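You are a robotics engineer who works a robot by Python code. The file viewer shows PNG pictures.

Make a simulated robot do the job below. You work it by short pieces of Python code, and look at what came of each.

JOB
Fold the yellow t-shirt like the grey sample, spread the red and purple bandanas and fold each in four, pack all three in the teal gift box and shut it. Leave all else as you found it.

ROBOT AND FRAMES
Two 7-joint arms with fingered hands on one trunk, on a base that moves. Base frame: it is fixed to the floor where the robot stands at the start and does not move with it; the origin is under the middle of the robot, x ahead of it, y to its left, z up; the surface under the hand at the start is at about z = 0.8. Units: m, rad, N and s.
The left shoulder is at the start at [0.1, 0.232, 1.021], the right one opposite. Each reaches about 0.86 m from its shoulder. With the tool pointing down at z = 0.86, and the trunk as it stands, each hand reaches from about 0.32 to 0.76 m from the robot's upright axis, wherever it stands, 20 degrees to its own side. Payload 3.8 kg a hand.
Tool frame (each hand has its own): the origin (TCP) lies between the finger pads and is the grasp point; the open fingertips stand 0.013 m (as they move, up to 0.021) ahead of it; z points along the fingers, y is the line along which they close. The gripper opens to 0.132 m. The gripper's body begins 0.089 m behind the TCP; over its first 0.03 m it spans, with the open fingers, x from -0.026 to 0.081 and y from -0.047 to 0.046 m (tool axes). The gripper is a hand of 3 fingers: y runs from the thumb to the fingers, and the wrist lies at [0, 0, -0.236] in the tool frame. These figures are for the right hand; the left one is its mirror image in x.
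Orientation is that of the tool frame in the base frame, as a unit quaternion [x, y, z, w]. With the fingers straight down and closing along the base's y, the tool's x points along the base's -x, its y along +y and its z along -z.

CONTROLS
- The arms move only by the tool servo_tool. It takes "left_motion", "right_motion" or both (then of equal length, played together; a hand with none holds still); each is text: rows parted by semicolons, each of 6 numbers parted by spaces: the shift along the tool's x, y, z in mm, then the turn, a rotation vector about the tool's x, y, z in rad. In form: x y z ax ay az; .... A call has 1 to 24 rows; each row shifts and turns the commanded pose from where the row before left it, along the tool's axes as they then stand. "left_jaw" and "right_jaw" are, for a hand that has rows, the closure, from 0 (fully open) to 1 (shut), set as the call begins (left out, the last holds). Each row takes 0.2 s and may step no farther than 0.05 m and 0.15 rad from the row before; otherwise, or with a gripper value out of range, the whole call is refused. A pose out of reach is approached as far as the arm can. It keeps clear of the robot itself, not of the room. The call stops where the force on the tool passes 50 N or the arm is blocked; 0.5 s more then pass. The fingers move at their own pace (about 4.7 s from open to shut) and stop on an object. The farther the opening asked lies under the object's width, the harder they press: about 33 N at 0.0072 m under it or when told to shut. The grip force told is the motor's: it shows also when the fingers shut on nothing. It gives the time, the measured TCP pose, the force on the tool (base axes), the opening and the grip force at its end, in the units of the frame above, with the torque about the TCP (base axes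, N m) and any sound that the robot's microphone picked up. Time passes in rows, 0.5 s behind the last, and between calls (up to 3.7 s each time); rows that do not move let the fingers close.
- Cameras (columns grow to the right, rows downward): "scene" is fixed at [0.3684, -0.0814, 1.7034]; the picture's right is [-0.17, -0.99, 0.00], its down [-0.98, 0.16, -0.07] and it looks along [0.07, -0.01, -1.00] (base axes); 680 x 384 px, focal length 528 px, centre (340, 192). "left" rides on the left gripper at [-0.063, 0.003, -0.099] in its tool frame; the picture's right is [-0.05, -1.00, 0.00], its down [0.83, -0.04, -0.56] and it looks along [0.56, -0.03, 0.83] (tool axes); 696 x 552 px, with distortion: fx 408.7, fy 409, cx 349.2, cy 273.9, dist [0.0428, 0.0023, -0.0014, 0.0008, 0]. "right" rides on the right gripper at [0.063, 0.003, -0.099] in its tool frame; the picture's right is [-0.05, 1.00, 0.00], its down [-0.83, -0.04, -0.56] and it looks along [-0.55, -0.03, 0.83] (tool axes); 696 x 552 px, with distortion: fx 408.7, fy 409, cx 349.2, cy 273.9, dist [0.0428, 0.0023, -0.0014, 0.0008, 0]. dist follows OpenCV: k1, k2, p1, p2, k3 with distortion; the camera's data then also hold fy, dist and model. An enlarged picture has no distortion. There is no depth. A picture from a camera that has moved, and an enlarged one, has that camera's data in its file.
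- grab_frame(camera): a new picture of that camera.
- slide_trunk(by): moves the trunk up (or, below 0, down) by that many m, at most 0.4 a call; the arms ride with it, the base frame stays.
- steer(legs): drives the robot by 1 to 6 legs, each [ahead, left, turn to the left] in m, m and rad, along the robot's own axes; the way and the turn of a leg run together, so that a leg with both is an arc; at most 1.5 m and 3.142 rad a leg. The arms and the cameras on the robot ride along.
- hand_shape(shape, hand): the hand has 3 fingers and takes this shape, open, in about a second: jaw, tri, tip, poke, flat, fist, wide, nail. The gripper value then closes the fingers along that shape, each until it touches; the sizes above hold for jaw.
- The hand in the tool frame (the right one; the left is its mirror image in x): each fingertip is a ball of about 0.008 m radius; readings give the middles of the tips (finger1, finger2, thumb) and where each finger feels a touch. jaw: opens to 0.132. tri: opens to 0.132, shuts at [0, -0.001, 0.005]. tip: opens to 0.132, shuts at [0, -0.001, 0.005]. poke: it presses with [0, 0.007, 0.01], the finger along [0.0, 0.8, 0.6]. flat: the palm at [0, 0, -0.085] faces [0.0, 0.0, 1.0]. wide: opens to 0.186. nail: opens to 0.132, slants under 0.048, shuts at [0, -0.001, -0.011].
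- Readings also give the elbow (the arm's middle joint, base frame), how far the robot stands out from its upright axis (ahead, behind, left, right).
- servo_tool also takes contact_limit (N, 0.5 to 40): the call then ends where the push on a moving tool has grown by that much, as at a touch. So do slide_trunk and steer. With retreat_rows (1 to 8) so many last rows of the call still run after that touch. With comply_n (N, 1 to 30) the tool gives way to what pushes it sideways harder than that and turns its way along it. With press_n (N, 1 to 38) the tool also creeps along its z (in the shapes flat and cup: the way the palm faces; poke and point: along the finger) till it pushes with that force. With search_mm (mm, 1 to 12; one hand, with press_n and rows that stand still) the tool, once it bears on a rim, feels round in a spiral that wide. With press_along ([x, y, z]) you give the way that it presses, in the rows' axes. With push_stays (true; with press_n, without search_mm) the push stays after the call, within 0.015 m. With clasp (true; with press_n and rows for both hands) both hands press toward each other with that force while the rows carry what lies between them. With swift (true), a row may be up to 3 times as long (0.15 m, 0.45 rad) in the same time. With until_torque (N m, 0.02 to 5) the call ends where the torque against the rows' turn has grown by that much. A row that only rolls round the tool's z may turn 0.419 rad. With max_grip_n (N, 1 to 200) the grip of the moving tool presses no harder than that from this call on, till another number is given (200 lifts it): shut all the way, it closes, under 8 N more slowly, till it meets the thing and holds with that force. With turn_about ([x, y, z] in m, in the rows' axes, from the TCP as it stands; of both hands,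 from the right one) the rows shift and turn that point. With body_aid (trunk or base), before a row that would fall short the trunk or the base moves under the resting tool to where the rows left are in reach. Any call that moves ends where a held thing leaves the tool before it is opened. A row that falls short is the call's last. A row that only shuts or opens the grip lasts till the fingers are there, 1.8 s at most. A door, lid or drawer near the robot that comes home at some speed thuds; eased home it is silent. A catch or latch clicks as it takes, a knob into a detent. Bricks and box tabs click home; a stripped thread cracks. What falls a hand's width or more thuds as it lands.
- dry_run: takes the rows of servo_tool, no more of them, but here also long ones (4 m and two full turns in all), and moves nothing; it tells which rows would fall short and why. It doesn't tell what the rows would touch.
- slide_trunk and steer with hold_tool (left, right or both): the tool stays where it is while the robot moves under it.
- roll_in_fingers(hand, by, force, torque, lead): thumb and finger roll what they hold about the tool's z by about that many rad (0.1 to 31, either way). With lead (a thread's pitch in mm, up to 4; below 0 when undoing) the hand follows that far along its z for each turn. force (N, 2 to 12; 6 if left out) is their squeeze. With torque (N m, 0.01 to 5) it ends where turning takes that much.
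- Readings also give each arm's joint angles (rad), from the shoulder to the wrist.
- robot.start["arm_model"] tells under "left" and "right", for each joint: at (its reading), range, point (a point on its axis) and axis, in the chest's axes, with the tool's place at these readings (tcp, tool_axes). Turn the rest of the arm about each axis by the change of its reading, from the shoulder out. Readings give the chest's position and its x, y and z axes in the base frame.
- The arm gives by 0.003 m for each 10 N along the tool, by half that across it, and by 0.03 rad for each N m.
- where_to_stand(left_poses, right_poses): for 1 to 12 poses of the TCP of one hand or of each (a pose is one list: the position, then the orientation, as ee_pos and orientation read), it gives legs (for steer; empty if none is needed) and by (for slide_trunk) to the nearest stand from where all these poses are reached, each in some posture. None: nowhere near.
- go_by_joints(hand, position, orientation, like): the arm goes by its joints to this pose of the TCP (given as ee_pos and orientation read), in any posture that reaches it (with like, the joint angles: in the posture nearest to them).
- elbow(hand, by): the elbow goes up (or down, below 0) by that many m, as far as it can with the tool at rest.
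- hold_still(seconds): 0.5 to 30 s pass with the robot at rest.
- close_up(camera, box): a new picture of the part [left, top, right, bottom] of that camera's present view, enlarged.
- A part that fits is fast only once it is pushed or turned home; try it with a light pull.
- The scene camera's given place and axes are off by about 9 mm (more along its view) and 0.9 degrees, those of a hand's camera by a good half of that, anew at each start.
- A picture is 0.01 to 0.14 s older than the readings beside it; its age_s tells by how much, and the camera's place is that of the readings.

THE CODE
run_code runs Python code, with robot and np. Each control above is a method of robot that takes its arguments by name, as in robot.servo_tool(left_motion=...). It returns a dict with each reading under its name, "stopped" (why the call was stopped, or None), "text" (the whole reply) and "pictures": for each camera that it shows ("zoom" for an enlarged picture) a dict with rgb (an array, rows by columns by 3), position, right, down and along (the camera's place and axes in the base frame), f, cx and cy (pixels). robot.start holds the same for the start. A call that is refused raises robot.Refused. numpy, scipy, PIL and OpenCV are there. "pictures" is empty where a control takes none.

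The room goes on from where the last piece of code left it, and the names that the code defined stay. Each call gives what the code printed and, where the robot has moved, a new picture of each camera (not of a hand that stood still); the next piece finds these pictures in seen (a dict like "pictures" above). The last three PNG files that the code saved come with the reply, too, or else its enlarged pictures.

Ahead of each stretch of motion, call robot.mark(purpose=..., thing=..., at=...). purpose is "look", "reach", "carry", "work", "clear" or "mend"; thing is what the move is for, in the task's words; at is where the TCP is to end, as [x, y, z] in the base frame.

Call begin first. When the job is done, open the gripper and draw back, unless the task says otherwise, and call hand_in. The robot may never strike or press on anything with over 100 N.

Request:
begin()

```text
The code runs in /workdir/runs/start0.
time_s: 0.0
left_ee_pos: [0.4208, 0.1263, 0.9655]
left_orientation: [0.001, 1.0, -0.003, 0.002]
left_force: [0.0, 0.0, 0.0]
left_moment: [0.0, 0.0, 0.0]
left_finger_gap: 0.1318
left_grasp_force: 0.0
left_shape: jaw
left_fingertips: [[-0.0122, 0.0744, 0.0056], [0.012, 0.0739, 0.0046], [0.0001, -0.0748, 0.0046]]
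left_joint angles: [2.41, 1.215, -1.257, 2.014, -1.091, 1.716, -0.183]
left_elbow: [0.341, 0.4099, 1.1441]
right_ee_pos: [0.525, -0.2226, 0.9201]
right_orientation: [-0.001, 1.0, -0.001, -0.003]
right_force: [0.0, 0.0, 0.0]
right_moment: [0.0, 0.0, 0.0]
right_finger_gap: 0.1318
right_grasp_force: 0.1
right_shape: jaw
right_fingertips: [[0.0122, 0.0739, 0.0051], [-0.012, 0.0739, 0.0048], [-0.0004, -0.0745, 0.0031]]
right_joint angles: [2.253, 1.318, -1.339, 1.73, -1.271, 1.707, 2.51]
right_elbow: [0.3299, -0.4428, 1.109]
trunk travel left (down, up): [-0.309, 0.173]
robot x, y, heading: [0.0046, -0.0005, 0.0]
stands out: [0.58, 0.29, 0.48, 0.51]
chest position: [0.0537, 0.0001, 1.0097]
chest axes: [[0.8482, 0.0, -0.5297], [0.0, 1.0, 0.0], [0.5297, 0.0, 0.8482]]
at 0 s; pictures: scene, right, left
```

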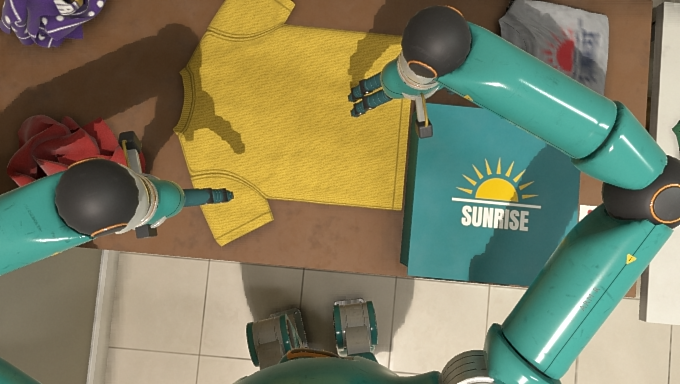

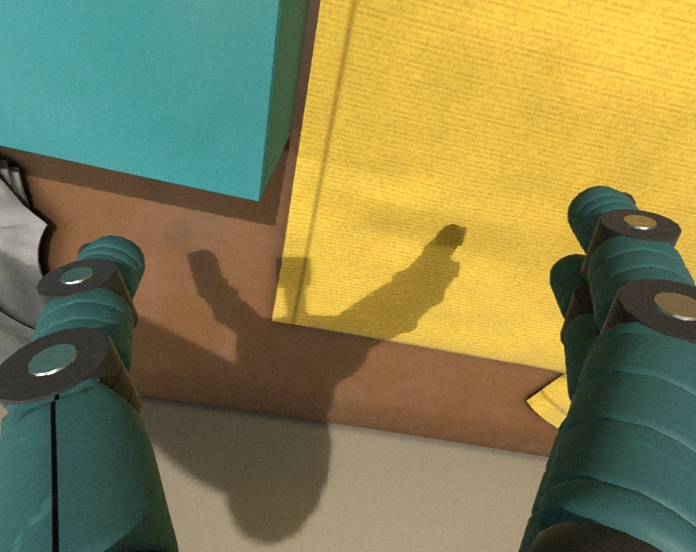

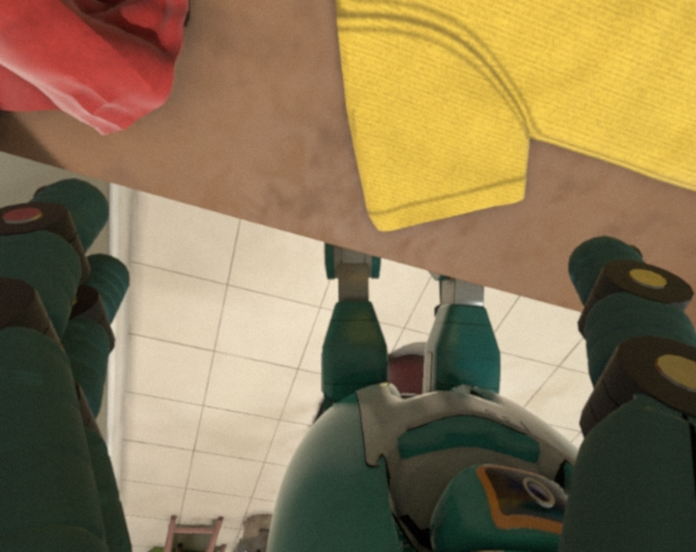

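```python
import pprint, cv2
from PIL import Image
s=robot.start
for k,v in s.items():
    if k not in('pictures','text'): print(k, v)
for c,p in s['pictures'].items():
    print(c,{k:v for k,v in p.items() if k!='rgb'})
def save(rgb,name,scale=1):
    im=Image.fromarray(rgb)
    if scale!=1: im=im.resize((int(im.width*scale),int(im.height*scale)),Image.LANCZOS)
    im.save(name)
r=robot.close_up(camera='scene',box=[440,0,680,135]); save(r['pictures']['zoom']['rgb'],'a.png'); print(r['pictures']['zoom']['rgb'].shape, r['text'])
r=robot.close_up(camera='scene',box=[0,0,340,192]); save(r['pictures']['zoom']['rgb'],'b.png')
r=robot.close_up(camera='scene',box=[340,90,680,320]); save(r['pictures']['zoom']['rgb'],'c.png')
```

```text
stopped None
time_s 0.0
left_ee_pos [0.4208, 0.1263, 0.9655]
left_orientation [0.001, 1.0, -0.003, 0.002]
left_force [0.0, 0.0, 0.0]
left_moment [0.0, 0.0, 0.0]
left_finger_gap 0.1318
left_grasp_force 0.0
left_shape jaw
left_fingertips [[-0.0122, 0.0744, 0.0056], [0.012, 0.0739, 0.0046], [0.0001, -0.0748, 0.0046]]
left_joint angles [2.41, 1.215, -1.257, 2.014, -1.091, 1.716, -0.183]
left_elbow [0.341, 0.4099, 1.1441]
right_ee_pos [0.525, -0.2226, 0.9201]
right_orientation [-0.001, 1.0, -0.001, -0.003]
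right_force [0.0, 0.0, 0.0]
right_moment [0.0, 0.0, 0.0]
right_finger_gap 0.1318
right_grasp_force 0.1
right_shape jaw
right_fingertips [[0.0122, 0.0739, 0.0051], [-0.012, 0.0739, 0.0048], [-0.0004, -0.0745, 0.0031]]
right_joint angles [2.253, 1.318, -1.339, 1.73, -1.271, 1.707, 2.51]
right_elbow [0.3299, -0.4428, 1.109]
trunk travel left (down, up) [-0.309, 0.173]
robot x, y, heading [0.0046, -0.0005, 0.0]
stands out [0.58, 0.29, 0.48, 0.51]
chest position [0.0537, 0.0001, 1.0097]
chest axes [[0.8482, 0.0, -0.5297], [0.0, 1.0, 0.0], [0.5297, 0.0, 0.8482]]
arm_model {'left': {'at': [2.41065, 1.21457, -1.25646, 2.01394, -1.09135, 1.71548, -0.18309], 'range': [[-1.15192, 2.96706], [-0.40143, 2.56563], [-2.56563, 2.56563], [0.03491, 2.51327], [-2.86234, 2.86234], [-2.00713, 2.00713], [-3.00197, 3.00197]], 'point': [[0.02, 0.1739, 0.0], [0.0336, 0.2324, 0.034], [0.073, 0.2926, 0.0986], [0.173, 0.4101, 0.266], [0.1942, 0.3242, 0.312], [0.2087, 0.1273, 0.3567], [0.2381, 0.1271, 0.3102]], 'axis': [[0.0, -0.9553, -0.2955], [-0.7445, -0.1973, 0.6378], [-0.4073, -0.6227, -0.6681], [0.8716, -0.0464, -0.4881], [-0.0719, 0.9726, -0.221], [0.8324, 0.1806, 0.524], [-0.5334, 0.0044, 0.8458]], 'slides': [False, False, False, False, False, False, False], 'tcp': [0.3348, 0.1263, 0.1568], 'tool_axes': [[-0.8458, 0.0014, -0.5334], [0.0036, 1.0, -0.003], [0.5334, -0.0044, -0.8458]]}, 'right': {'at': [2.25374, 1.31685, -1.33884, 1.73032, -1.27025, 1.70763, 2.50996], 'range': [[-1.15192, 2.96706], [-0.40143, 2.56563], [-2.56563, 2.56563], [0.03491, 2.51327], [-2.86234, 2.86234], [-2.00713, 2.00713], [-3.00197, 3.00197]], 'point': [[0.02, -0.1739, 0.0], [0.0358, -0.2331, 0.0318], [0.0753, -0.3022, 0.0868], [0.1821, -0.4428, 0.2304], [0.2369, -0.3842, 0.2895], [0.323, -0.2221, 0.3748], [0.3519, -0.2222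, 0.328]], 'axis': [[0.0, -0.9553, 0.2955], [0.6311, -0.2292, -0.741], [0.408, -0.7144, 0.5685], [-0.7659, 0.0711, 0.639], [0.4258, 0.8008, 0.4213], [-0.6869, 0.5891, -0.4255], [0.5254, -0.002, -0.8509]], 'slides': [False, False, False, False, False, False, False], 'tcp': [0.4472, -0.2226, 0.1737], 'tool_axes': [[-0.8509, -0.0016, -0.5254], [-0.0004, 1.0, -0.0025], [0.5254, -0.002, -0.8509]]}}
scene {'position': array([ 0.3684, -0.0814,  1.7034]), 'right': array([-0.1652, -0.9863,  0.    ]), 'down': array([-0.9839,  0.1648, -0.0688]), 'along': array([ 0.0678, -0.0114, -0.9976]), 'f': 527.5, 'cx': 340.0, 'cy': 192.0, 'age_s': 0.05}
right {'position': array([ 0.464 , -0.2188,  1.0196]), 'right': array([ 0.051 ,  0.9988, -0.001 ]), 'down': array([ 0.8337, -0.042 ,  0.5507]), 'along': array([ 0.5499, -0.029 , -0.8347]), 'f': 408.7, 'cx': 349.2, 'cy': 273.9, 'fy': 409.0, 'dist': array([ 0.0428,  0.0023, -0.0014,  0.0008,  0.    ]), 'model': 'radial', 'age_s': 0.043}
left {'position': array([0.483 , 0.1304, 1.065 ]), 'right': array([ 0.0496, -0.9988,  0.0034]), 'down': array([-0.8329, -0.0395,  0.5519]), 'along': array([-0.5511, -0.0302, -0.8338]), 'f': 408.7, 'cx': 349.2, 'cy': 273.9, 'fy': 409.0, 'dist': array([ 0.0428,  0.0023, -0.0014,  0.0008,  0.    ]), 'model': 'radial', 'age_s': 0.029}
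(384, 680, 3) 2.83 times; it has an f, cx and cy of its own
at 0 s; pictures: a.png, b.png, c.png
```

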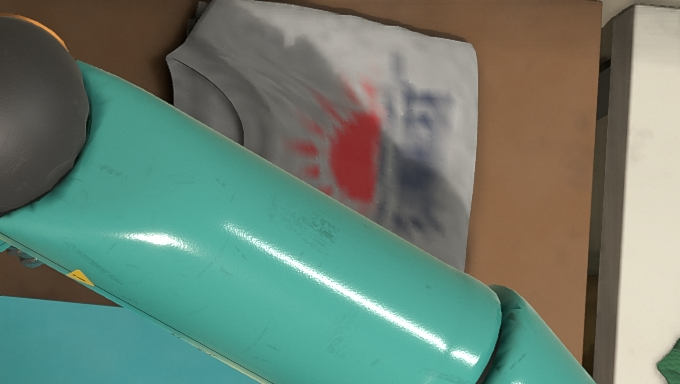

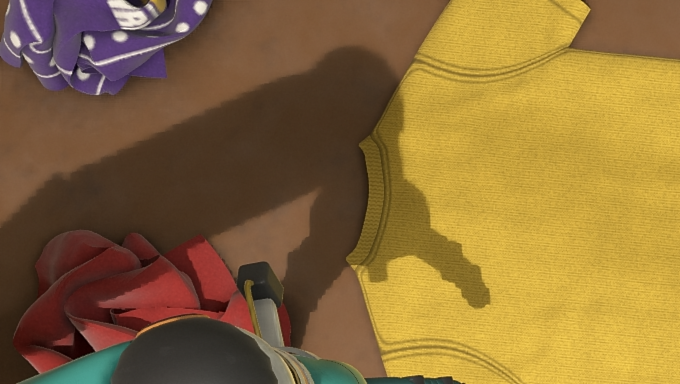

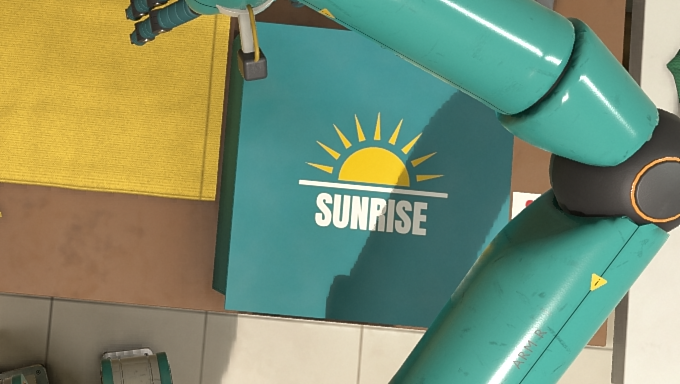

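```python
from scipy.spatial.transform import Rotation as Rot
def ray(p,u,v):
    fx=p['f']; fy=p.get('fy',fx)
    if 'dist' in p and p['dist'] is not None:
        K=np.array([[fx,0,p['cx']],[0,fy,p['cy']],[0,0,1.]])
        xy=cv2.undistortPoints(np.array([[[u,v]]],float),K,np.array(p['dist'],float))[0,0]
    else: xy=((u-p['cx'])/fx,(v-p['cy'])/fy)
    d=np.array(p['along'])+xy[0]*np.array(p['right'])+xy[1]*np.array(p['down'])
    return np.array(p['position']),d/np.linalg.norm(d)
def unp(p,u,v,z=0.8):
    o,d=ray(p,u,v); return o+d*(z-o[2])/d[2]
def proj(p,X):
    X=np.atleast_2d(np.array(X,float))-np.array(p['position'])
    c=np.stack([X@np.array(p['right']),X@np.array(p['down']),X@np.array(p['along'])],1)
    x=c[:,0]/c[:,2]; y=c[:,1]/c[:,2]
    if 'dist' in p and p['dist'] is not None:
        k1,k2,p1,p2,k3=p['dist']; r2=x*x+y*y; k=1+k1*r2+k2*r2*r2+k3*r2**3
        x,y=x*k+2*p1*x*y+p2*(r2+2*x*x), y*k+p1*(r2+2*y*y)+2*p2*x*y
    return np.stack([p['cx']+p['f']*x,p['cy']+p.get('fy',p['f'])*y],1)
def tri(pa,ua,pb,ub):
    o1,d1=ray(pa,*ua);o2,d2=ray(pb,*ub)
    t=np.linalg.lstsq(np.stack([d1,-d2],1),o2-o1,rcond=None)[0]
    a=o1+t[0]*d1;b=o2+t[1]*d2
    return (a+b)/2,np.linalg.norm(a-b)
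np.set_printoptions(precision=4,suppress=True)
P0=robot.start['pictures']; S0=P0['scene']
pts={'hem near':(402,210),'near armpit':(271,200),'near sleeve a':(274,219),'near sleeve b':(221,246),'collar n':(174,130),'collar f':(180,72),'far armpit':(285,25),'far sleeve a':(294,4),'table near L':(100,249),'table near R':(638,299),'table R far':(652,2),'red':(70,150),'purple':(50,20),'samp a':(516,0),'samp b':(608,15),'samp c':(604,95)}
for k,(u,v) in pts.items(): print(k,unp(S0,u,v))
for k,(u,v) in {'hem far':(273,320),'farsleeve':(527,401),'table far1':(150,398),'table far2':(545,455)}.items(): print(k,unp(P0['right'],u,v))
for k,(u,v) in {'near sl b':(380,231),'near sl a':(524,200),'armpit':(531,137),'table n1':(120,184),'table n2':(560,305)}.items(): print(k,unp(P0['left'],u,v))
print(tri(S0,(221,246),P0['left'],(380,231)),tri(S0,(274,219),P0['left'],(524,200)),tri(S0,(271,200),P0['left'],(531,137)))
print(tri(S0,(294,4),P0['right'],(527,401)))
save(S0['rgb'],'a.png',2)
r=robot.close_up(camera='right',box=[0,0,348,276]); save(r['pictures']['zoom']['rgb'],'b.png')
r=robot.close_up(camera='scene',box=[380,200,520,300]); save(r['pictures']['zoom']['rgb'],'c.png')
```

```text
hem near [ 0.3818 -0.1914  0.8   ]
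near armpit [0.4358 0.0273 0.8   ]
near sleeve a [0.4028 0.0273 0.8   ]
near sleeve b [0.3723 0.1236 0.8   ]
collar n [0.5833 0.1739 0.8   ]
collar f [0.6828 0.1489 0.8   ]
far armpit [ 0.7355 -0.0451  0.8   ]
far sleeve a [ 0.7703 -0.0667  0.8   ]
table near L [0.4013 0.3277 0.8   ]
table near R [ 0.1674 -0.5593  0.8   ]
table R far [ 0.6697 -0.6888  0.8   ]
red [0.5785 0.356  0.8   ]
purple [0.8126 0.3606 0.8   ]
samp a [ 0.7128 -0.4534  0.8   ]
samp b [ 0.6595 -0.6078  0.8   ]
samp c [ 0.5207 -0.5724  0.8   ]
hem far [ 0.6443 -0.2813  0.8   ]
farsleeve [ 0.7371 -0.0911  0.8   ]
table far1 [ 0.7186 -0.3904  0.8   ]
table far2 [ 0.8098 -0.0629  0.8   ]
near sl b [0.3462 0.1003 0.8   ]
near sl a [0.3744 0.0035 0.8   ]
armpit [0.4164 0.0116 0.8   ]
table n1 [0.3724 0.2776 0.8   ]
table n2 [ 0.2856 -0.0513  0.8   ]
(array([0.3734, 0.1087, 0.8559]), np.float64(0.005117027427833604)) (array([0.3976, 0.0241, 0.8481]), np.float64(0.008469995041987378)) (array([0.4292, 0.0252, 0.8355]), np.float64(0.0090286739152291))
(array([ 0.7893, -0.0663,  0.7578]), np.float64(0.0007757359286660445))
at 0 s; pictures: a.png, b.png, c.png
```

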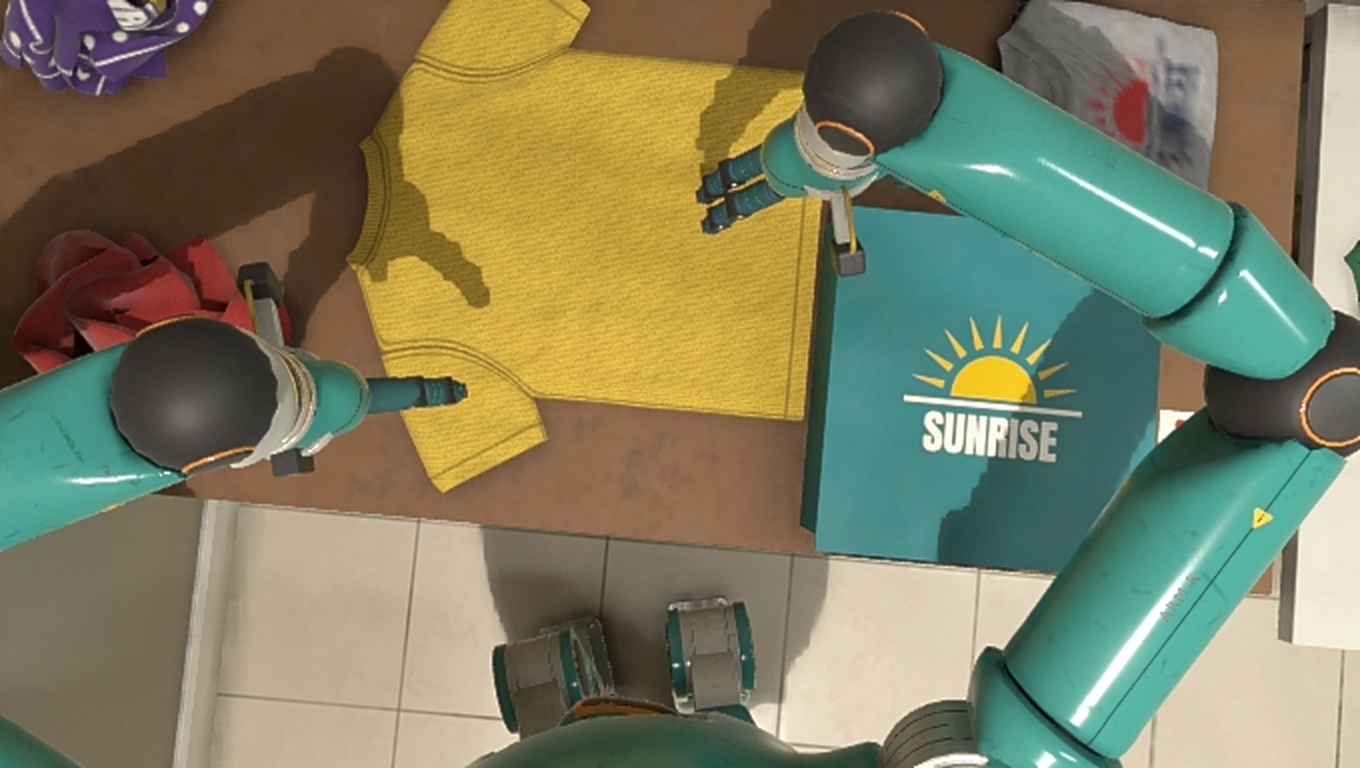

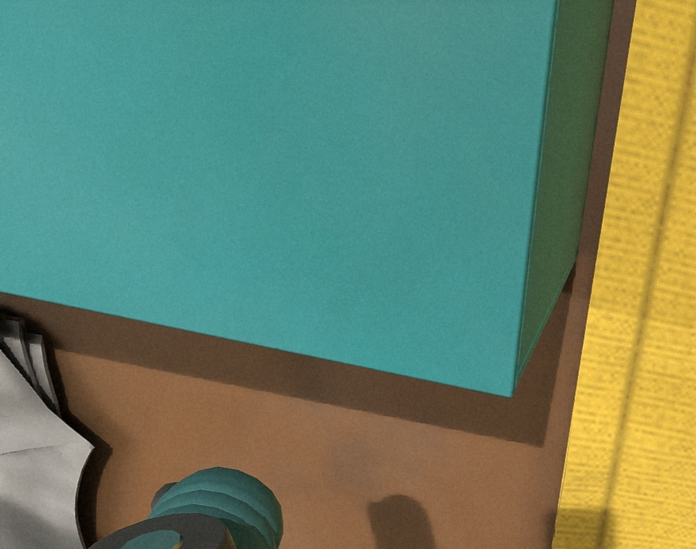

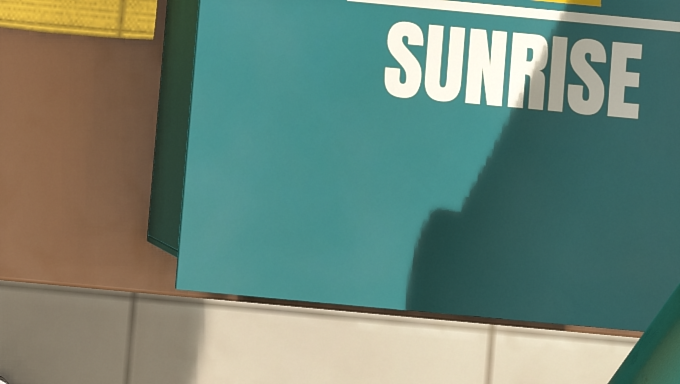

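```python
def toolR(r,h): return Rot.from_quat(r[h+'_orientation']).as_matrix()
def tips(r,h): return np.array(r[h+'_ee_pos'])+np.array(r[h+'_fingertips'])@toolR(r,h).T
from PIL import ImageDraw
def zoom(cam,box,name=None,marks=None,fix=None):
    z=robot.close_up(camera=cam,box=list(box))['pictures']['zoom']
    if fix: z=fix(z)
    if name:
        im=Image.fromarray(z['rgb']); d=ImageDraw.Draw(im)
        if marks is not None:
            for u,v in proj(z,marks): d.ellipse([u-3,v-3,u+3,v+3],outline=(255,0,0))
        im.save(name)
    return z
zl=zoom('scene',[170,165,283,229],'a.png',tips(s,'left'))
zr=zoom('scene',[330,65,443,129],'b.png',tips(s,'right'))
print(proj(zl,tips(s,'left')),proj(zr,tips(s,'right')))
print({k:v for k,v in zl.items() if k!='rgb'})
zb=zoom('right',[230,90,346,215],'c.png')
```

```text
[[-209.1081  306.4877]
 [-194.3613  408.1608]
 [ 425.4464  254.1987]] [[230.0973 369.9032]
 [213.7464 276.251 ]
 [802.3549 222.014 ]]
{'position': array([ 0.3684, -0.0814,  1.7034]), 'right': array([-0.1652, -0.9863,  0.    ]), 'down': array([-0.9839,  0.1648, -0.0688]), 'along': array([ 0.0678, -0.0114, -0.9976]), 'f': 3165.1, 'cx': 1021.0, 'cy': 162.0, 'age_s': 0.05}
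at 0 s; pictures: a.png, b.png, c.png
```

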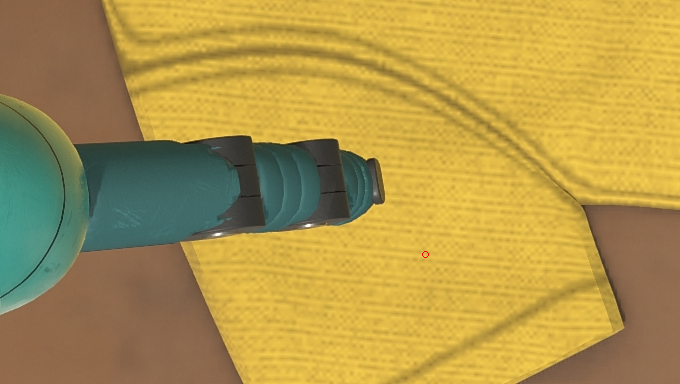

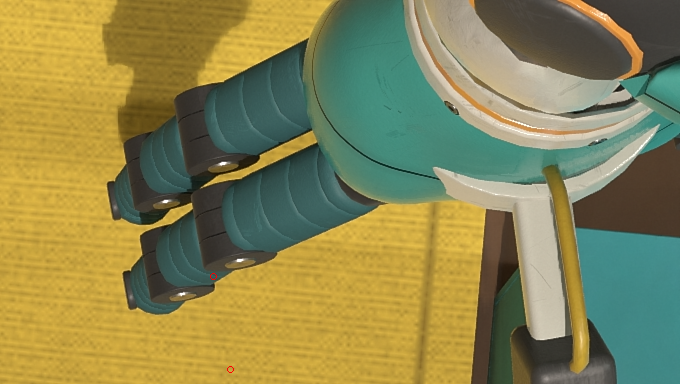

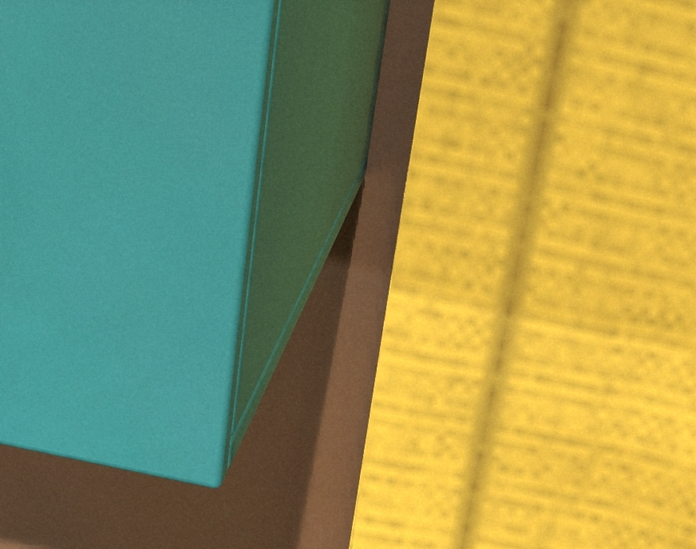

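```python
from scipy.optimize import least_squares
CAL={'scene':np.zeros(6),'left':np.zeros(6),'right':np.zeros(6)}
def fixp(p,cam,c=None):
    c=CAL[cam] if c is None else c
    q=dict(p); M=np.stack([p['right'],p['down'],p['along']],1)
    U,_,Vt=np.linalg.svd(M); M=U@Vt
    M2=M@Rot.from_rotvec(c[3:]).as_matrix()
    q['position']=np.array(p['position'])+M@c[:3]; q['right'],q['down'],q['along']=M2.T
    return q
# observations: known points (cam,pic,X,uv,sigma m) and shared table points
strip=lambda p:{k:v for k,v in p.items() if k!='rgb'}
KN=[('scene',strip(zl),tips(s,'left')[2],(352,187),0.004),('scene',strip(zr),tips(s,'right')[0],(152,290),0.004),('scene',strip(zr),tips(s,'right')[1],(136,198),0.004)]
SH=[[('scene',S0,(221,246)),('left',P0['left'],(380,231))],[('scene',S0,(274,219.5)),('left',P0['left'],(524,200))],[('scene',S0,(266.5,199)),('left',P0['left'],(531,137))],[('scene',S0,(295,4)),('right',P0['right'],(527,401))]]
ZT=0.8
def calib():
    def res(x):
        c={'scene':x[:6],'left':x[6:12],'right':x[12:18]}; out=[]
        out+=list(x[:6]/[.007,.007,.012,.012,.012,.012])+list(x[6:12]/[.004,.004,.005,.007,.007,.007])+list(x[12:18]/[.004,.004,.005,.007,.007,.007])
        for cam,p,X,uv,sg in KN:
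            o,d=ray(fixp(p,cam,c[cam]),*uv); out+=list(np.cross(X-o,d)/sg)
        for g in SH:
            Q=np.array([unp(fixp(p,cam,c[cam]),*uv,ZT+0.003) for cam,p,uv in g]); out+=list(((Q-Q.mean(0))[:,:2]/0.002).ravel())
        return np.array(out)
    o=least_squares(res,np.zeros(18)); x=o.x
    CAL['scene'],CAL['left'],CAL['right']=x[:6],x[6:12],x[12:]
    print(CAL,o.cost)
calib()
Sc=fixp(S0,'scene')
A=unp(Sc,100,249);B=unp(Sc,638,299); e2=(A-B)/np.linalg.norm(A-B); e1=np.array([e2[1],-e2[0],0]); TH=np.arctan2(e1[1],e1[0]); print(np.degrees(TH),A@e1)
def T(X): X=np.asarray(X); return np.stack([X@e1,X@e2,X[...,2]],-1)
def W(a,b,z): return a*e1+b*e2+np.array([0,0,z])
def top(p,name,z=None,ar=(0.2,0.85),br=(-0.72,0.62),ppm=1000,marks=None,grid=0.05):
    z=ZT if z is None else z
    H=int((ar[1]-ar[0])*ppm);Wd=int((br[1]-br[0])*ppm)
    aa,bb=np.meshgrid(ar[1]-np.arange(H)/ppm,br[1]-np.arange(Wd)/ppm,indexing='ij')
    X=aa[...,None]*e1+bb[...,None]*e2+np.array([0,0,z]); X=X.reshape(-1,3)
    uv=proj(p,X); bad=((X-p['position'])@p['along'])<0.02; uv[bad]=-10
    uv=uv.reshape(H,Wd,2).astype(np.float32)
    raw=cv2.remap(p['rgb'],uv[...,0],uv[...,1],cv2.INTER_CUBIC)
    im=Image.fromarray(raw); d=ImageDraw.Draw(im,'RGBA')
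    if grid:
        for a in np.arange(np.ceil(ar[0]/grid)*grid,ar[1],grid):
            y=(ar[1]-a)*ppm; d.line([0,y,Wd,y],fill=(255,255,255,60)); d.text((2,y),'%.2f'%a,fill=(0,255,255,255))
        for b in np.arange(np.ceil(br[0]/grid)*grid,br[1],grid):
            x=(br[1]-b)*ppm; d.line([x,0,x,H],fill=(255,255,255,60)); d.text((x+1,2),'%.2f'%b,fill=(0,255,255,255))
    if marks is not None:
        for m in marks:
            x=(br[1]-m[1])*ppm;y=(ar[1]-m[0])*ppm; d.ellipse([x-4,y-4,x+4,y+4],outline=(0,0,255,255),width=2)
    if name: im.save(name)
    return raw
top(Sc,'a.png'); top(fixp(P0['right'],'right'),'b.png',br=(-0.45,0.3),ar=(0.45,0.9))
def Rdown(psi):
    y=np.array([np.cos(psi),np.sin(psi),0]);z=np.array([0,0,-1.]);return np.stack([np.cross(y,z),y,z],1)
def pose(X,R): return list(map(float,X))+list(map(float,Rot.from_matrix(R).as_quat()))
R165=Rdown(TH+np.pi)
print(robot.where_to_stand(left_poses=[pose(W(0.76,0.14,0.81),R165),pose(W(0.33,0.16,0.81),R165)],right_poses=[pose(W(0.68,-0.09,0.81),R165),pose(W(0.41,-0.09,0.81),R165)])['text'])
```

```text
{'scene': array([ 0.0054,  0.0055,  0.0035, -0.0161,  0.0173,  0.0033]), 'left': array([-0.0019, -0.0015,  0.0014,  0.0014, -0.002 , -0.0002]), 'right': array([ 0.0015,  0.0025, -0.0022, -0.003 ,  0.0022,  0.0006])} 4.506118709277388
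-15.128094874267292 0.2869730525199819
legs: [[0.15, 0.15, 0.0], [0.0, 0.0, -0.524]]
by: 0.1
at 0 s; pictures: scene, a.png, b.png
```

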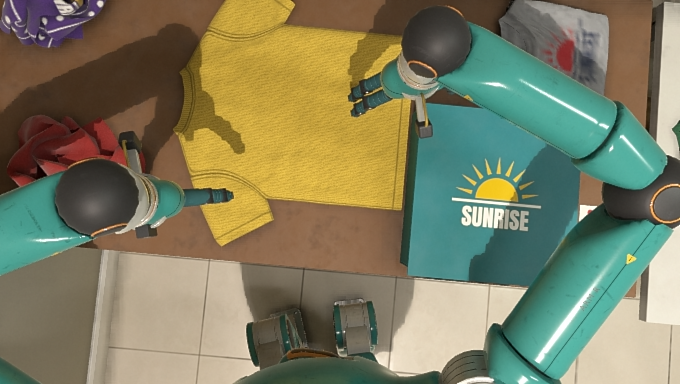

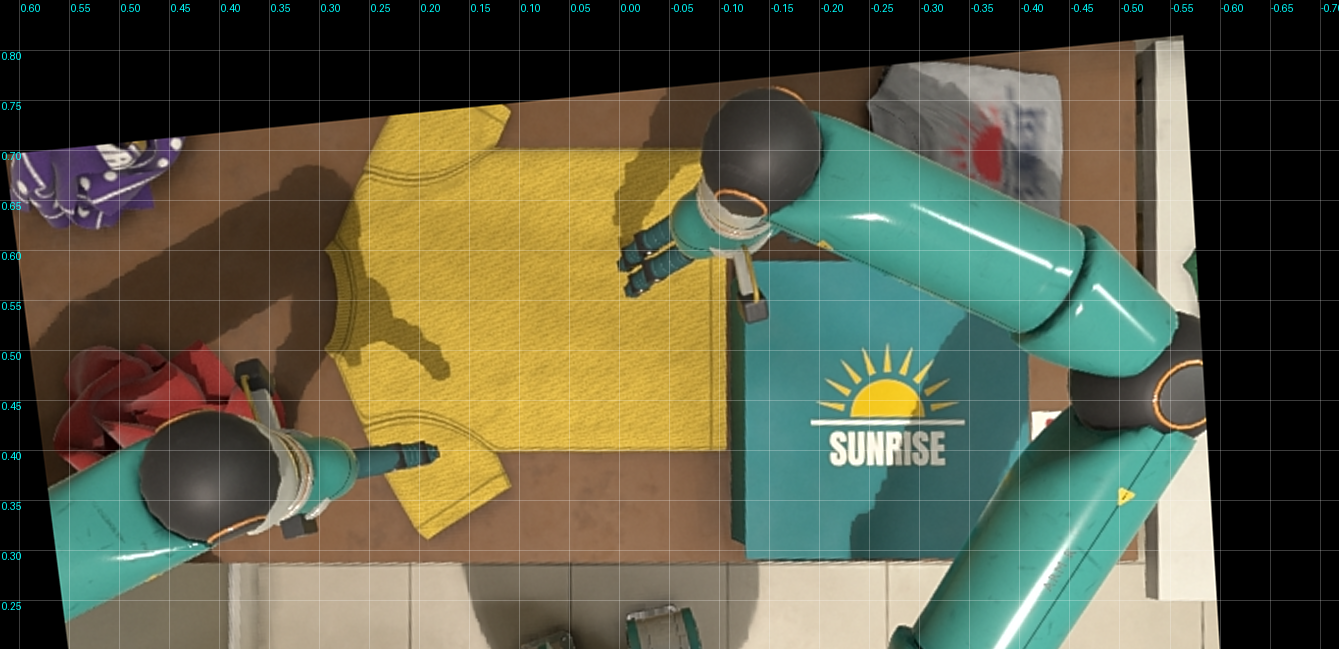

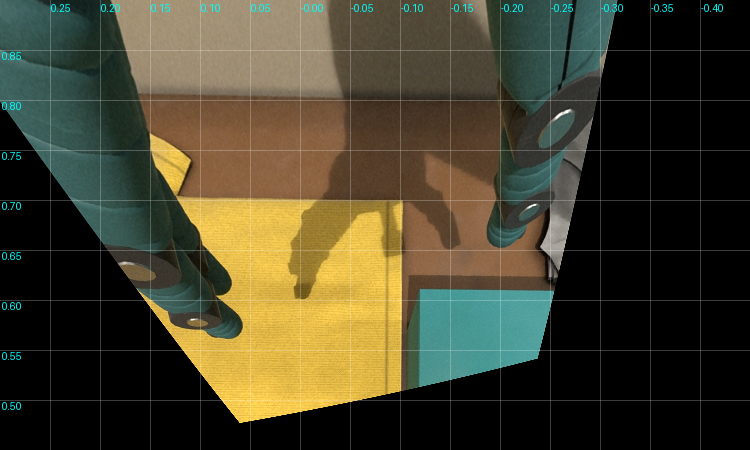

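```python
zbf=fixp(zb,'right')
bot=unp(zbf,363,178); print('bottom far-left',T(bot))
o,d=ray(zbf,230,462)
t=((bot-o)[:2]@d[:2])/(d[:2]@d[:2]); print('top of edge',T(o+t*d))
zs=fixp(zoom('scene',[395,95,452,127],'a.png'),'scene')
zs2=fixp(zoom('scene',[380,200,520,300]),'scene')
print('near-left bottom',T(unp(zs2,147,240)))
for z in (0.87,0.88,0.89,0.9): print(z,'lid far-left (right cam)',T(unp(zbf,220,486,z)),'lid near-left',T(unp(zs2,177,288,z)),'lid far edge',T(unp(Sc,470,108,z)),'lid right',T(unp(Sc,579,200,z)))
# ---- motion helpers
from scipy.spatial.transform import Slerp
from scipy.interpolate import CubicSpline, PchipInterpolator
ST={'r':s}
def cur(h): r=ST['r']; return np.array(r[h+'_ee_pos']),toolR(r,h)
def rows_from(p0,R0,Ps,Rs):
    out=[];p,R=p0,R0
    for q,Q in zip(Ps,Rs):
        d=R.T@(q-p)*1000; w=Rot.from_matrix(R.T@Q).as_rotvec()
        out.append('%.2f %.2f %.2f %.4f %.4f %.4f'%(*d,*w)); p,R=q,Q
    return '; '.join(out)
def Rt(yaw,lean=(0,0)):
    # yaw: direction of tool y in table frame (deg); lean: fingers point toward +a,+b (deg)
    R=Rdown(TH+np.radians(yaw)); v=np.radians(lean[0])*e1+np.radians(lean[1])*e2
    return Rot.from_rotvec(np.cross([0,0,-1.],v)).as_matrix()@R
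def yawlean(R):
    z=R[:,2]; ax=np.cross([0,0,-1.],z); an=np.arctan2(np.linalg.norm(ax),-z[2]); ax=ax/(np.linalg.norm(ax)+1e-12)
    R0=Rot.from_rotvec(-ax*an).as_matrix()@R; v=np.cross(ax*an,[0,0,-1.])
    return np.degrees(np.arctan2(R0[1,1],R0[0,1])-TH),np.degrees(v@e1),np.degrees(v@e2)
YAW={'left':105,'right':105}
def state(h):
    p,R=cur(h); y,la,lb=yawlean(R); y=YAW[h]+(y-YAW[h]+180)%360-180
    return np.array([*T(p),y,la,lb])
def ease(n,k=0.25):
    t=(np.arange(n)+0.5)/n; v=np.minimum(1,np.minimum(t,1-t)/k); v=np.sin(v*np.pi/2); return np.cumsum(v)/v.sum()
def path(h,wps,n,ts=None,start=None,k=0.25):
    K=[state(h) if start is None else np.array(start,float)]
    for w in wps: K.append(np.array(list(w)+list(K[-1][len(w):]),float))
    K=np.array(K)
    if ts is None:
        D=np.diff(K,axis=0); L=np.maximum(np.linalg.norm(D[:,:3],axis=1)/0.05,np.radians(np.linalg.norm(D[:,3:],axis=1))/0.15)+1e-6; ts=np.r_[0,np.cumsum(L)/L.sum()]
    else: ts=np.r_[0,ts]
    return PchipInterpolator(ts,K)(ease(n,k))
def torows(h,Q,start=None):
    if start is None: p0,R0=cur(h)
    else: p0,R0=W(*start[:3]),Rt(start[3],start[4:6])
    return rows_from(p0,R0,[W(*q[:3]) for q in Q],[Rt(q[3],q[4:6]) for q in Q])
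def show(r):
    print('t',r['time_s'],'stopped:',r['stopped'])
    for h in('left','right'):
        print(' ',h,state(h),'F',r[h+'_force'],'gap',r[h+'_finger_gap'],'grip',r[h+'_grasp_force'],'j',r[h+'_joint angles'],'elb',T(np.array(r[h+'_elbow'])))
    known=('time_s','left_','right_','trunk travel','robot x','stands out','chest ')
    for l in r['text'].split('\n'):
        if not l.startswith(known) or 'touch' in l: print('  >',l)
def upd(r):
    ST['r']=r
    for h in YAW: YAW[h]=state(h)[3]
    return r
def go(L=None,R=None,lj=None,rj=None,dry=False,quiet=False,hold=0,**kw):
    a={}
    for h,Q,j in(('left',L,lj),('right',R,rj)):
        if Q is None: continue
        a[h+'_motion']=Q if isinstance(Q,str) else torows(h,Q)
        if hold: a[h+'_motion']+='; 0 0 0 0 0 0'*hold
        if j is not None and not dry: a[h+'_jaw']=float(j)
    if dry:
        t=robot.dry_run(**a)['text']; print(t); return t
    r=robot.servo_tool(**a,**kw)
    for h,Q in(('left',L),('right',R)):
        if Q is not None and not isinstance(Q,str) and not r['stopped']: YAW[h]=Q[-1][3]
    upd(r)
    if not quiet: show(r)
    return r
still=lambda n:'; '.join(['0 0 0 0 0 0']*n)
print(state('left'),state('right'))
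L=path('left',[(0.352,0.17,0.86,180,0,0)],14); R=path('right',[(0.50,-0.065,0.93,135,0,0),(0.425,-0.065,0.86,180,0,0)],14)
go(L,R,dry=True)
L=path('left',[(0.352,0.17,0.81,180,0,0),(0.468,0.17,0.9),(0.59,0.17,0.82)],14); R=path('right',[(0.425,-0.065,0.81,180,0,0),(0.468,-0.065,0.85),(0.52,-0.065,0.82)],14)
go(L,R,dry=True)
```

```text
bottom far-left [ 0.568 -0.106  0.8  ]
top of edge [ 0.5679 -0.1065  0.8867]
near-left bottom [ 0.3111 -0.1115  0.8   ]
0.87 lid far-left (right cam) [ 0.578  -0.1094  0.87  ] lid near-left [ 0.2976 -0.1159  0.87  ] lid far edge [ 0.5703 -0.1923  0.87  ] lid right [ 0.4403 -0.377   0.87  ]
0.88 lid far-left (right cam) [ 0.5733 -0.108   0.88  ] lid near-left [ 0.2985 -0.1143  0.88  ] lid far edge [ 0.5679 -0.1899  0.88  ] lid right [ 0.4395 -0.3723  0.88  ]
0.89 lid far-left (right cam) [ 0.5685 -0.1066  0.89  ] lid near-left [ 0.2994 -0.1128  0.89  ] lid far edge [ 0.5655 -0.1874  0.89  ] lid right [ 0.4387 -0.3676  0.89  ]
0.9 lid far-left (right cam) [ 0.5638 -0.1053  0.9   ] lid near-left [ 0.3003 -0.1112  0.9   ] lid far edge [ 0.5632 -0.1849  0.9   ] lid right [ 0.4379 -0.3629  0.9   ]
[  0.3733   0.2317   0.9655 105.0135   0.3107  -0.2724] [  0.5649  -0.0779   0.9201 105.2427  -0.3018  -0.2006]
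every row is in reach
left fingertips at the last pose, as now bent (base frame): [[0.316, 0.103, 0.855], [0.31, 0.08, 0.855], [0.457, 0.053, 0.856]]
right fingertips at the last pose, as now bent (base frame): [[0.319, -0.166, 0.855], [0.325, -0.143, 0.855], [0.466, -0.193, 0.856]]
every row is in reach
left fingertips at the last pose, as now bent (base frame): [[0.546, 0.041, 0.815], [0.54, 0.018, 0.815], [0.687, -0.009, 0.816]]
right fingertips at the last pose, as now bent (base frame): [[0.411, -0.191, 0.815], [0.417, -0.167, 0.815], [0.558, -0.218, 0.816]]
at 0 s; pictures: scene, a.png
```

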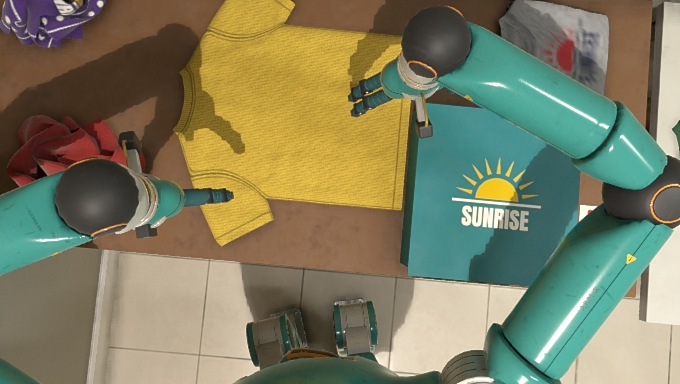

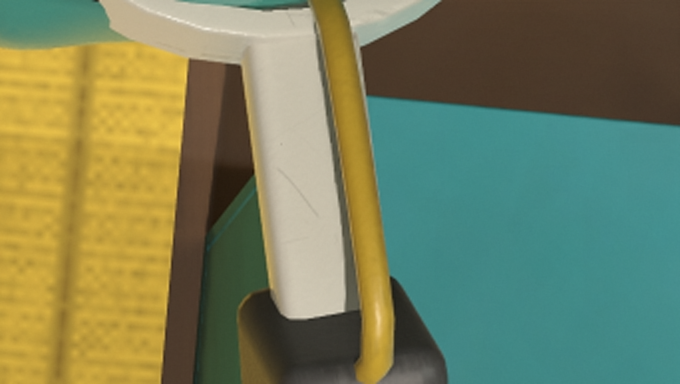

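```python
robot.mark(purpose='reach',thing='yellow t-shirt, near sleeve and hem',at=list(W(0.347,0.178,0.82)))
n=16
L=path('left',[(0.355,0.195,0.93,155,0,0),(0.347,0.178,0.855,180,0,0)],n); R=path('right',[(0.47,-0.062,0.935,158,0,0),(0.427,-0.068,0.855,180,0,0)],n)
r=go(L,R,lj=0.745,rj=0.745)
print(r['left_fingertips'],r['right_fingertips'])
```

```text
t 3.7 stopped: None
  left [  0.3467   0.1786   0.8547 180.0138  -0.0214   0.1606] F [-0.2, 0.2, 0.2] gap 0.0333 grip 0.1 j [2.41, 1.089, -1.525, 2.231, -1.255, 1.391, 1.354] elb [0.2554 0.4586 1.136 ]
  right [  0.4271  -0.0682   0.8551 179.8532   0.1606   0.0211] F [0.0, -0.1, 0.0] gap 0.0333 grip 0.1 j [2.094, 1.388, -1.222, 2.302, -1.307, 1.571, 1.672] elb [ 0.4268 -0.3672  1.0843]
  > left joints allow a turn about the tool's z of: [4.363, -1.745]
  > right joints allow a turn about the tool's z of: [1.396, -4.712]
[[-0.0124, 0.0242, 0.0057], [0.0119, 0.0239, 0.0042], [0.0001, -0.0259, 0.0041]] [[0.0124, 0.0242, 0.0044], [-0.0117, 0.0236, 0.0049], [0.0004, -0.0254, 0.0046]]
at 4 s; pictures: scene, right, left
```

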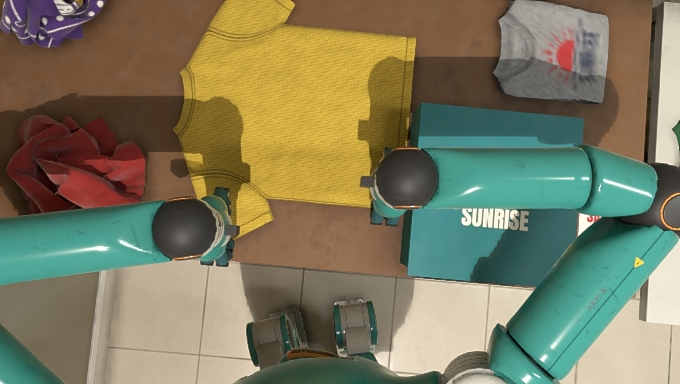

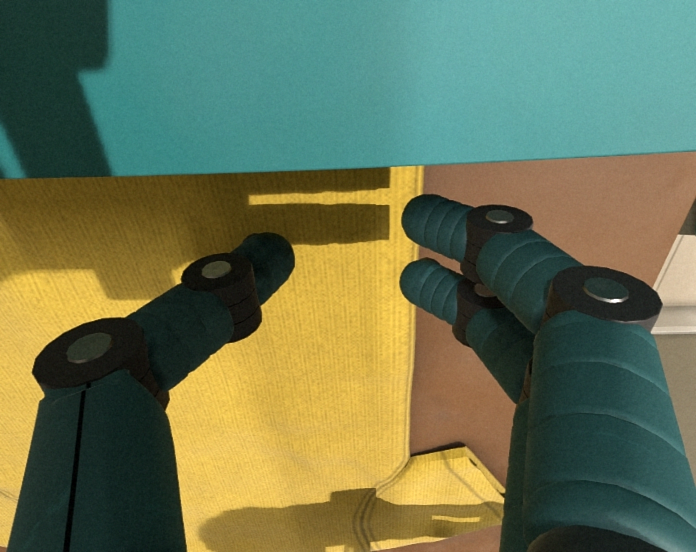

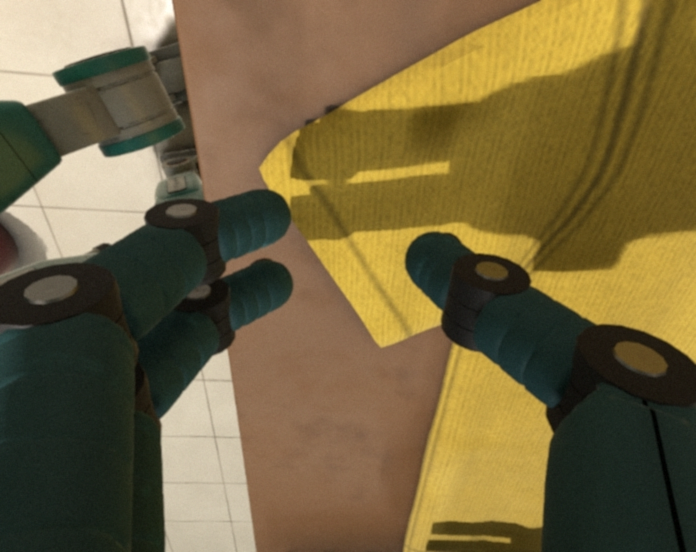

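```python
def cams(): return {c:fixp(robot.grab_frame(camera=c)['pictures'][c],c) for c in('scene','left','right')}
V1={c:dict(p) for c,p in seen.items()}
z=zoom('scene',[480,0,680,113],'a.png'); zS=z
Lp,Rp=fixp(V1['left'],'left'),fixp(V1['right'],'right')
top(Lp,'l.png',ar=(0.27,0.47),br=(0.05,0.28),ppm=2500,grid=0.02,marks=T(tips(r,'left')),z=0.803)
top(Rp,'r.png',ar=(0.33,0.53),br=(-0.13,0.15),ppm=2500,grid=0.02,marks=T(tips(r,'right')),z=0.803)
def cat(names,out):
    ims=[Image.open(n) for n in names]; im=Image.new('RGB',(sum(i.width for i in ims),max(i.height for i in ims)));x=0
    for i in ims: im.paste(i,(x,0));x+=i.width
    im.save(out)
cat(['l.png','r.png'],'b.png')
z=zoom('scene',[560,180,660,260],'c.png')
print(proj(Lp,tips(r,'left')),proj(Rp,tips(r,'right')))
for a,b in(((380,231),(261,169)),((524,200),(381,347))):
    X,e=tri(fixp(P0['left'],'left'),a,Lp,b); print(T(X),e)
```

```text
[[272.7143 216.1529]
 [277.1543 290.6529]
 [445.706  265.5328]] [[429.8882 201.741 ]
 [423.2249 272.2969]
 [262.0312 246.7842]]
[0.3127 0.1913 0.8093] 0.0027145073914772006
[0.3633 0.1104 0.812 ] 0.002885416798296019
at 4 s; pictures: r.png, b.png, c.png
```

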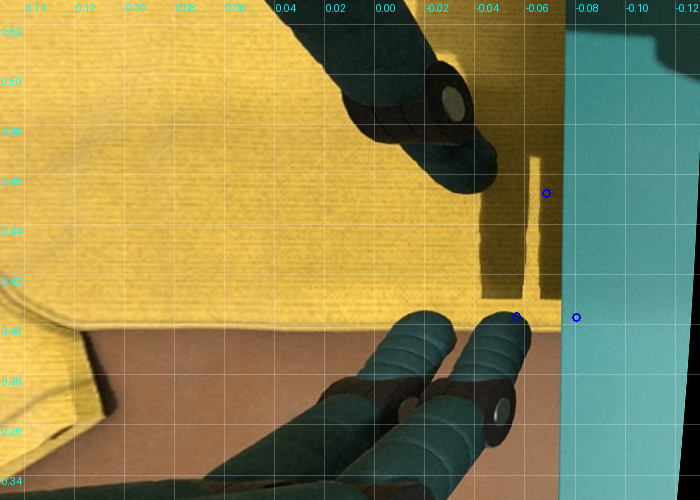

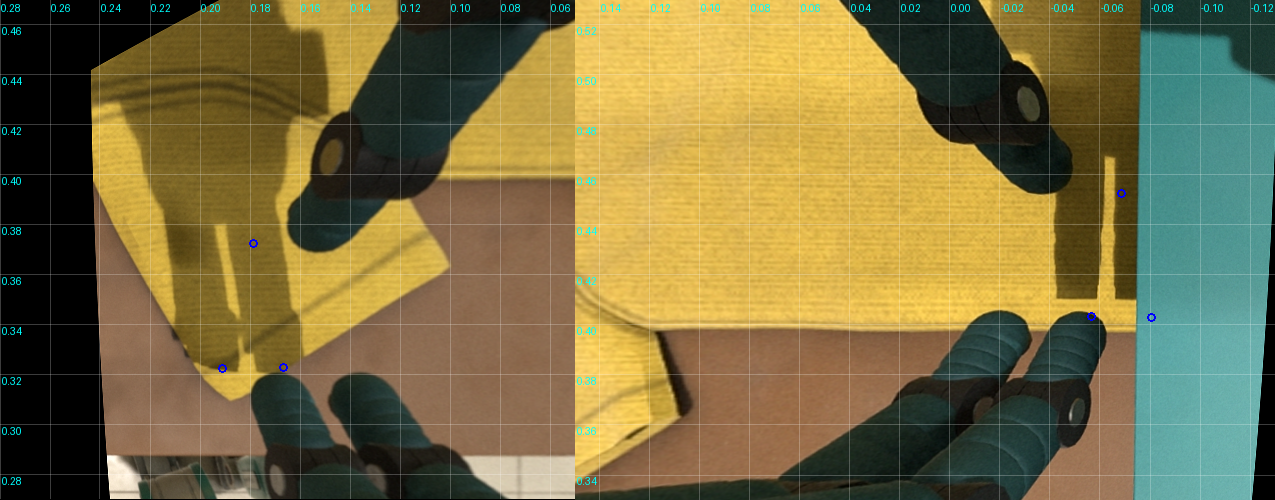

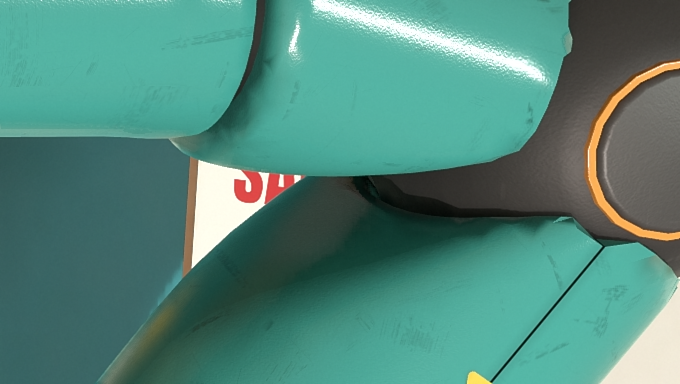

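```python
z=zoom('scene',[465,0,645,110],'a.png')
top(fixp(z,'scene'),'b.png',z=0.815,ar=(0.56,0.82),br=(-0.48,-0.2),ppm=3000,grid=0.02)
z=zoom('right',[380,420,540,540],'c.png')
```

```text
at 4 s; pictures: a.png, b.png, c.png
```

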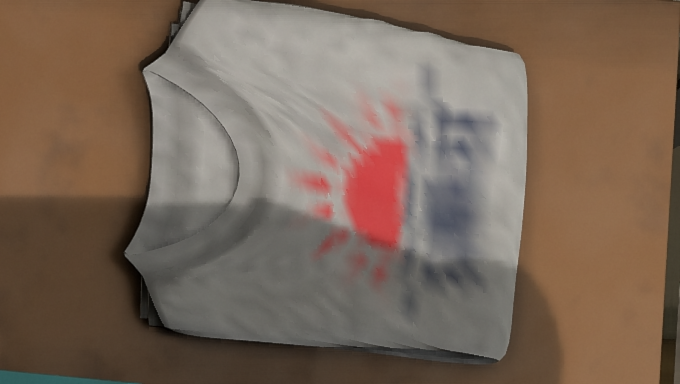

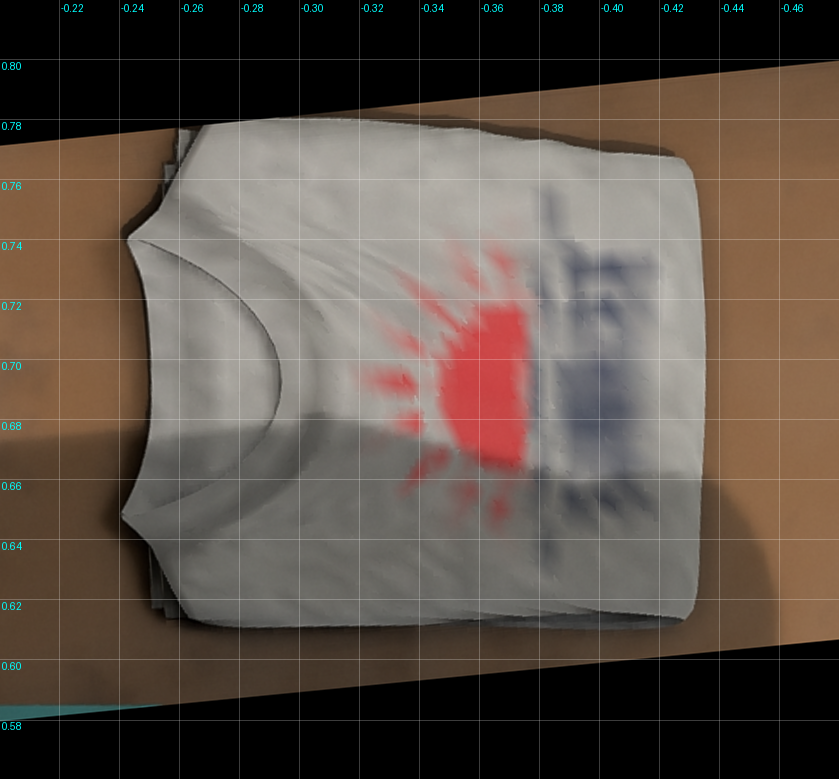

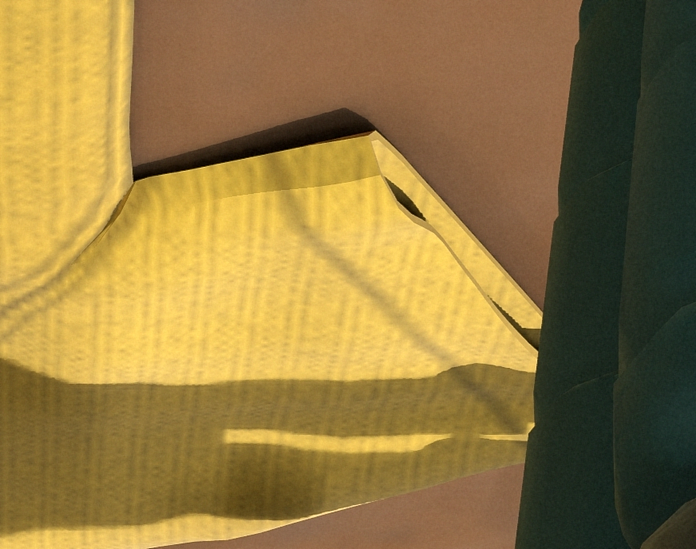

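```python
robot.mark(purpose='reach',thing='yellow t-shirt, near sleeve and hem',at=list(W(0.347,0.178,0.815)))
rows='0 0 6 0 0 0; 0 0 6 0 0 0; 0 0 4 0 0 0; '+still(11)
r=go(rows,rows,press_n=7)
print(r['text'])
```

```text
t 7.0 stopped: None
  left [  0.3474   0.178    0.8178 180.0138   0.3696   0.2943] F [-0.1, 1.3, 7.8] gap 0.033 grip 0.0 j [2.339, 1.061, -1.564, 2.251, -1.363, 1.342, 1.391] elb [0.2656 0.4582 1.1161]
  right [  0.427   -0.0676   0.814  179.762    0.1608   0.021 ] F [-0.5, -1.7, 9.0] gap 0.0323 grip 0.1 j [2.004, 1.367, -1.26, 2.325, -1.422, 1.51, 1.689] elb [ 0.4316 -0.3661  1.064 ]
  > left joints allow a turn about the tool's z of: [4.363, -1.571]
  > right joints allow a turn about the tool's z of: [1.222, -4.712]
time_s: 7.0
left_ee_pos: [0.3818, 0.0812, 0.8178]
left_orientation: [-0.608, 0.794, -0.001, 0.004]
left_force: [-0.1, 1.3, 7.8]
left_mean force: [-0.12, 0.44, 3.74]
left_moment: [0.01, -0.08, -0.01]
left_finger_gap: 0.033
left_grasp_force: 0.0
left_shape: jaw
left_fingertips: [[-0.0124, 0.0242, 0.0057], [0.0119, 0.0239, 0.0042], [0.0001, -0.0259, 0.0041]]
left_joint angles: [2.339, 1.061, -1.564, 2.251, -1.363, 1.342, 1.391]
left_elbow: [0.376, 0.373, 1.1161]
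right_ee_pos: [0.3946, -0.1767, 0.814]
right_orientation: [-0.606, 0.795, -0.001, 0.001]
right_force: [-0.5, -1.7, 9.0]
right_mean force: [-0.5, -0.45, 3.07]
right_moment: [0.02, 0.0, 0.0]
right_finger_gap: 0.0323
right_grasp_force: 0.1
right_shape: jaw
right_fingertips: [[0.0119, 0.0248, 0.005], [-0.012, 0.0246, 0.0049], [0.0004, -0.0254, 0.0046]]
right_joint angles: [2.004, 1.367, -1.26, 2.325, -1.422, 1.51, 1.689]
right_elbow: [0.3211, -0.466, 1.064]
left joints allow a turn about the tool's z of: [4.363, -1.571]
right joints allow a turn about the tool's z of: [1.222, -4.712]
trunk travel left (down, up): [-0.309, 0.173]
robot x, y, heading: [0.0046, -0.0005, 0.0]
stands out: [0.46, 0.29, 0.44, 0.53]
chest position: [0.0528, -0.0002, 1.0101]
chest axes: [[0.8487, 0.0, -0.5289], [0.0, 1.0, 0.0], [0.5289, 0.0, 0.8487]]
at 7 s; pictures: scene, right, left
```

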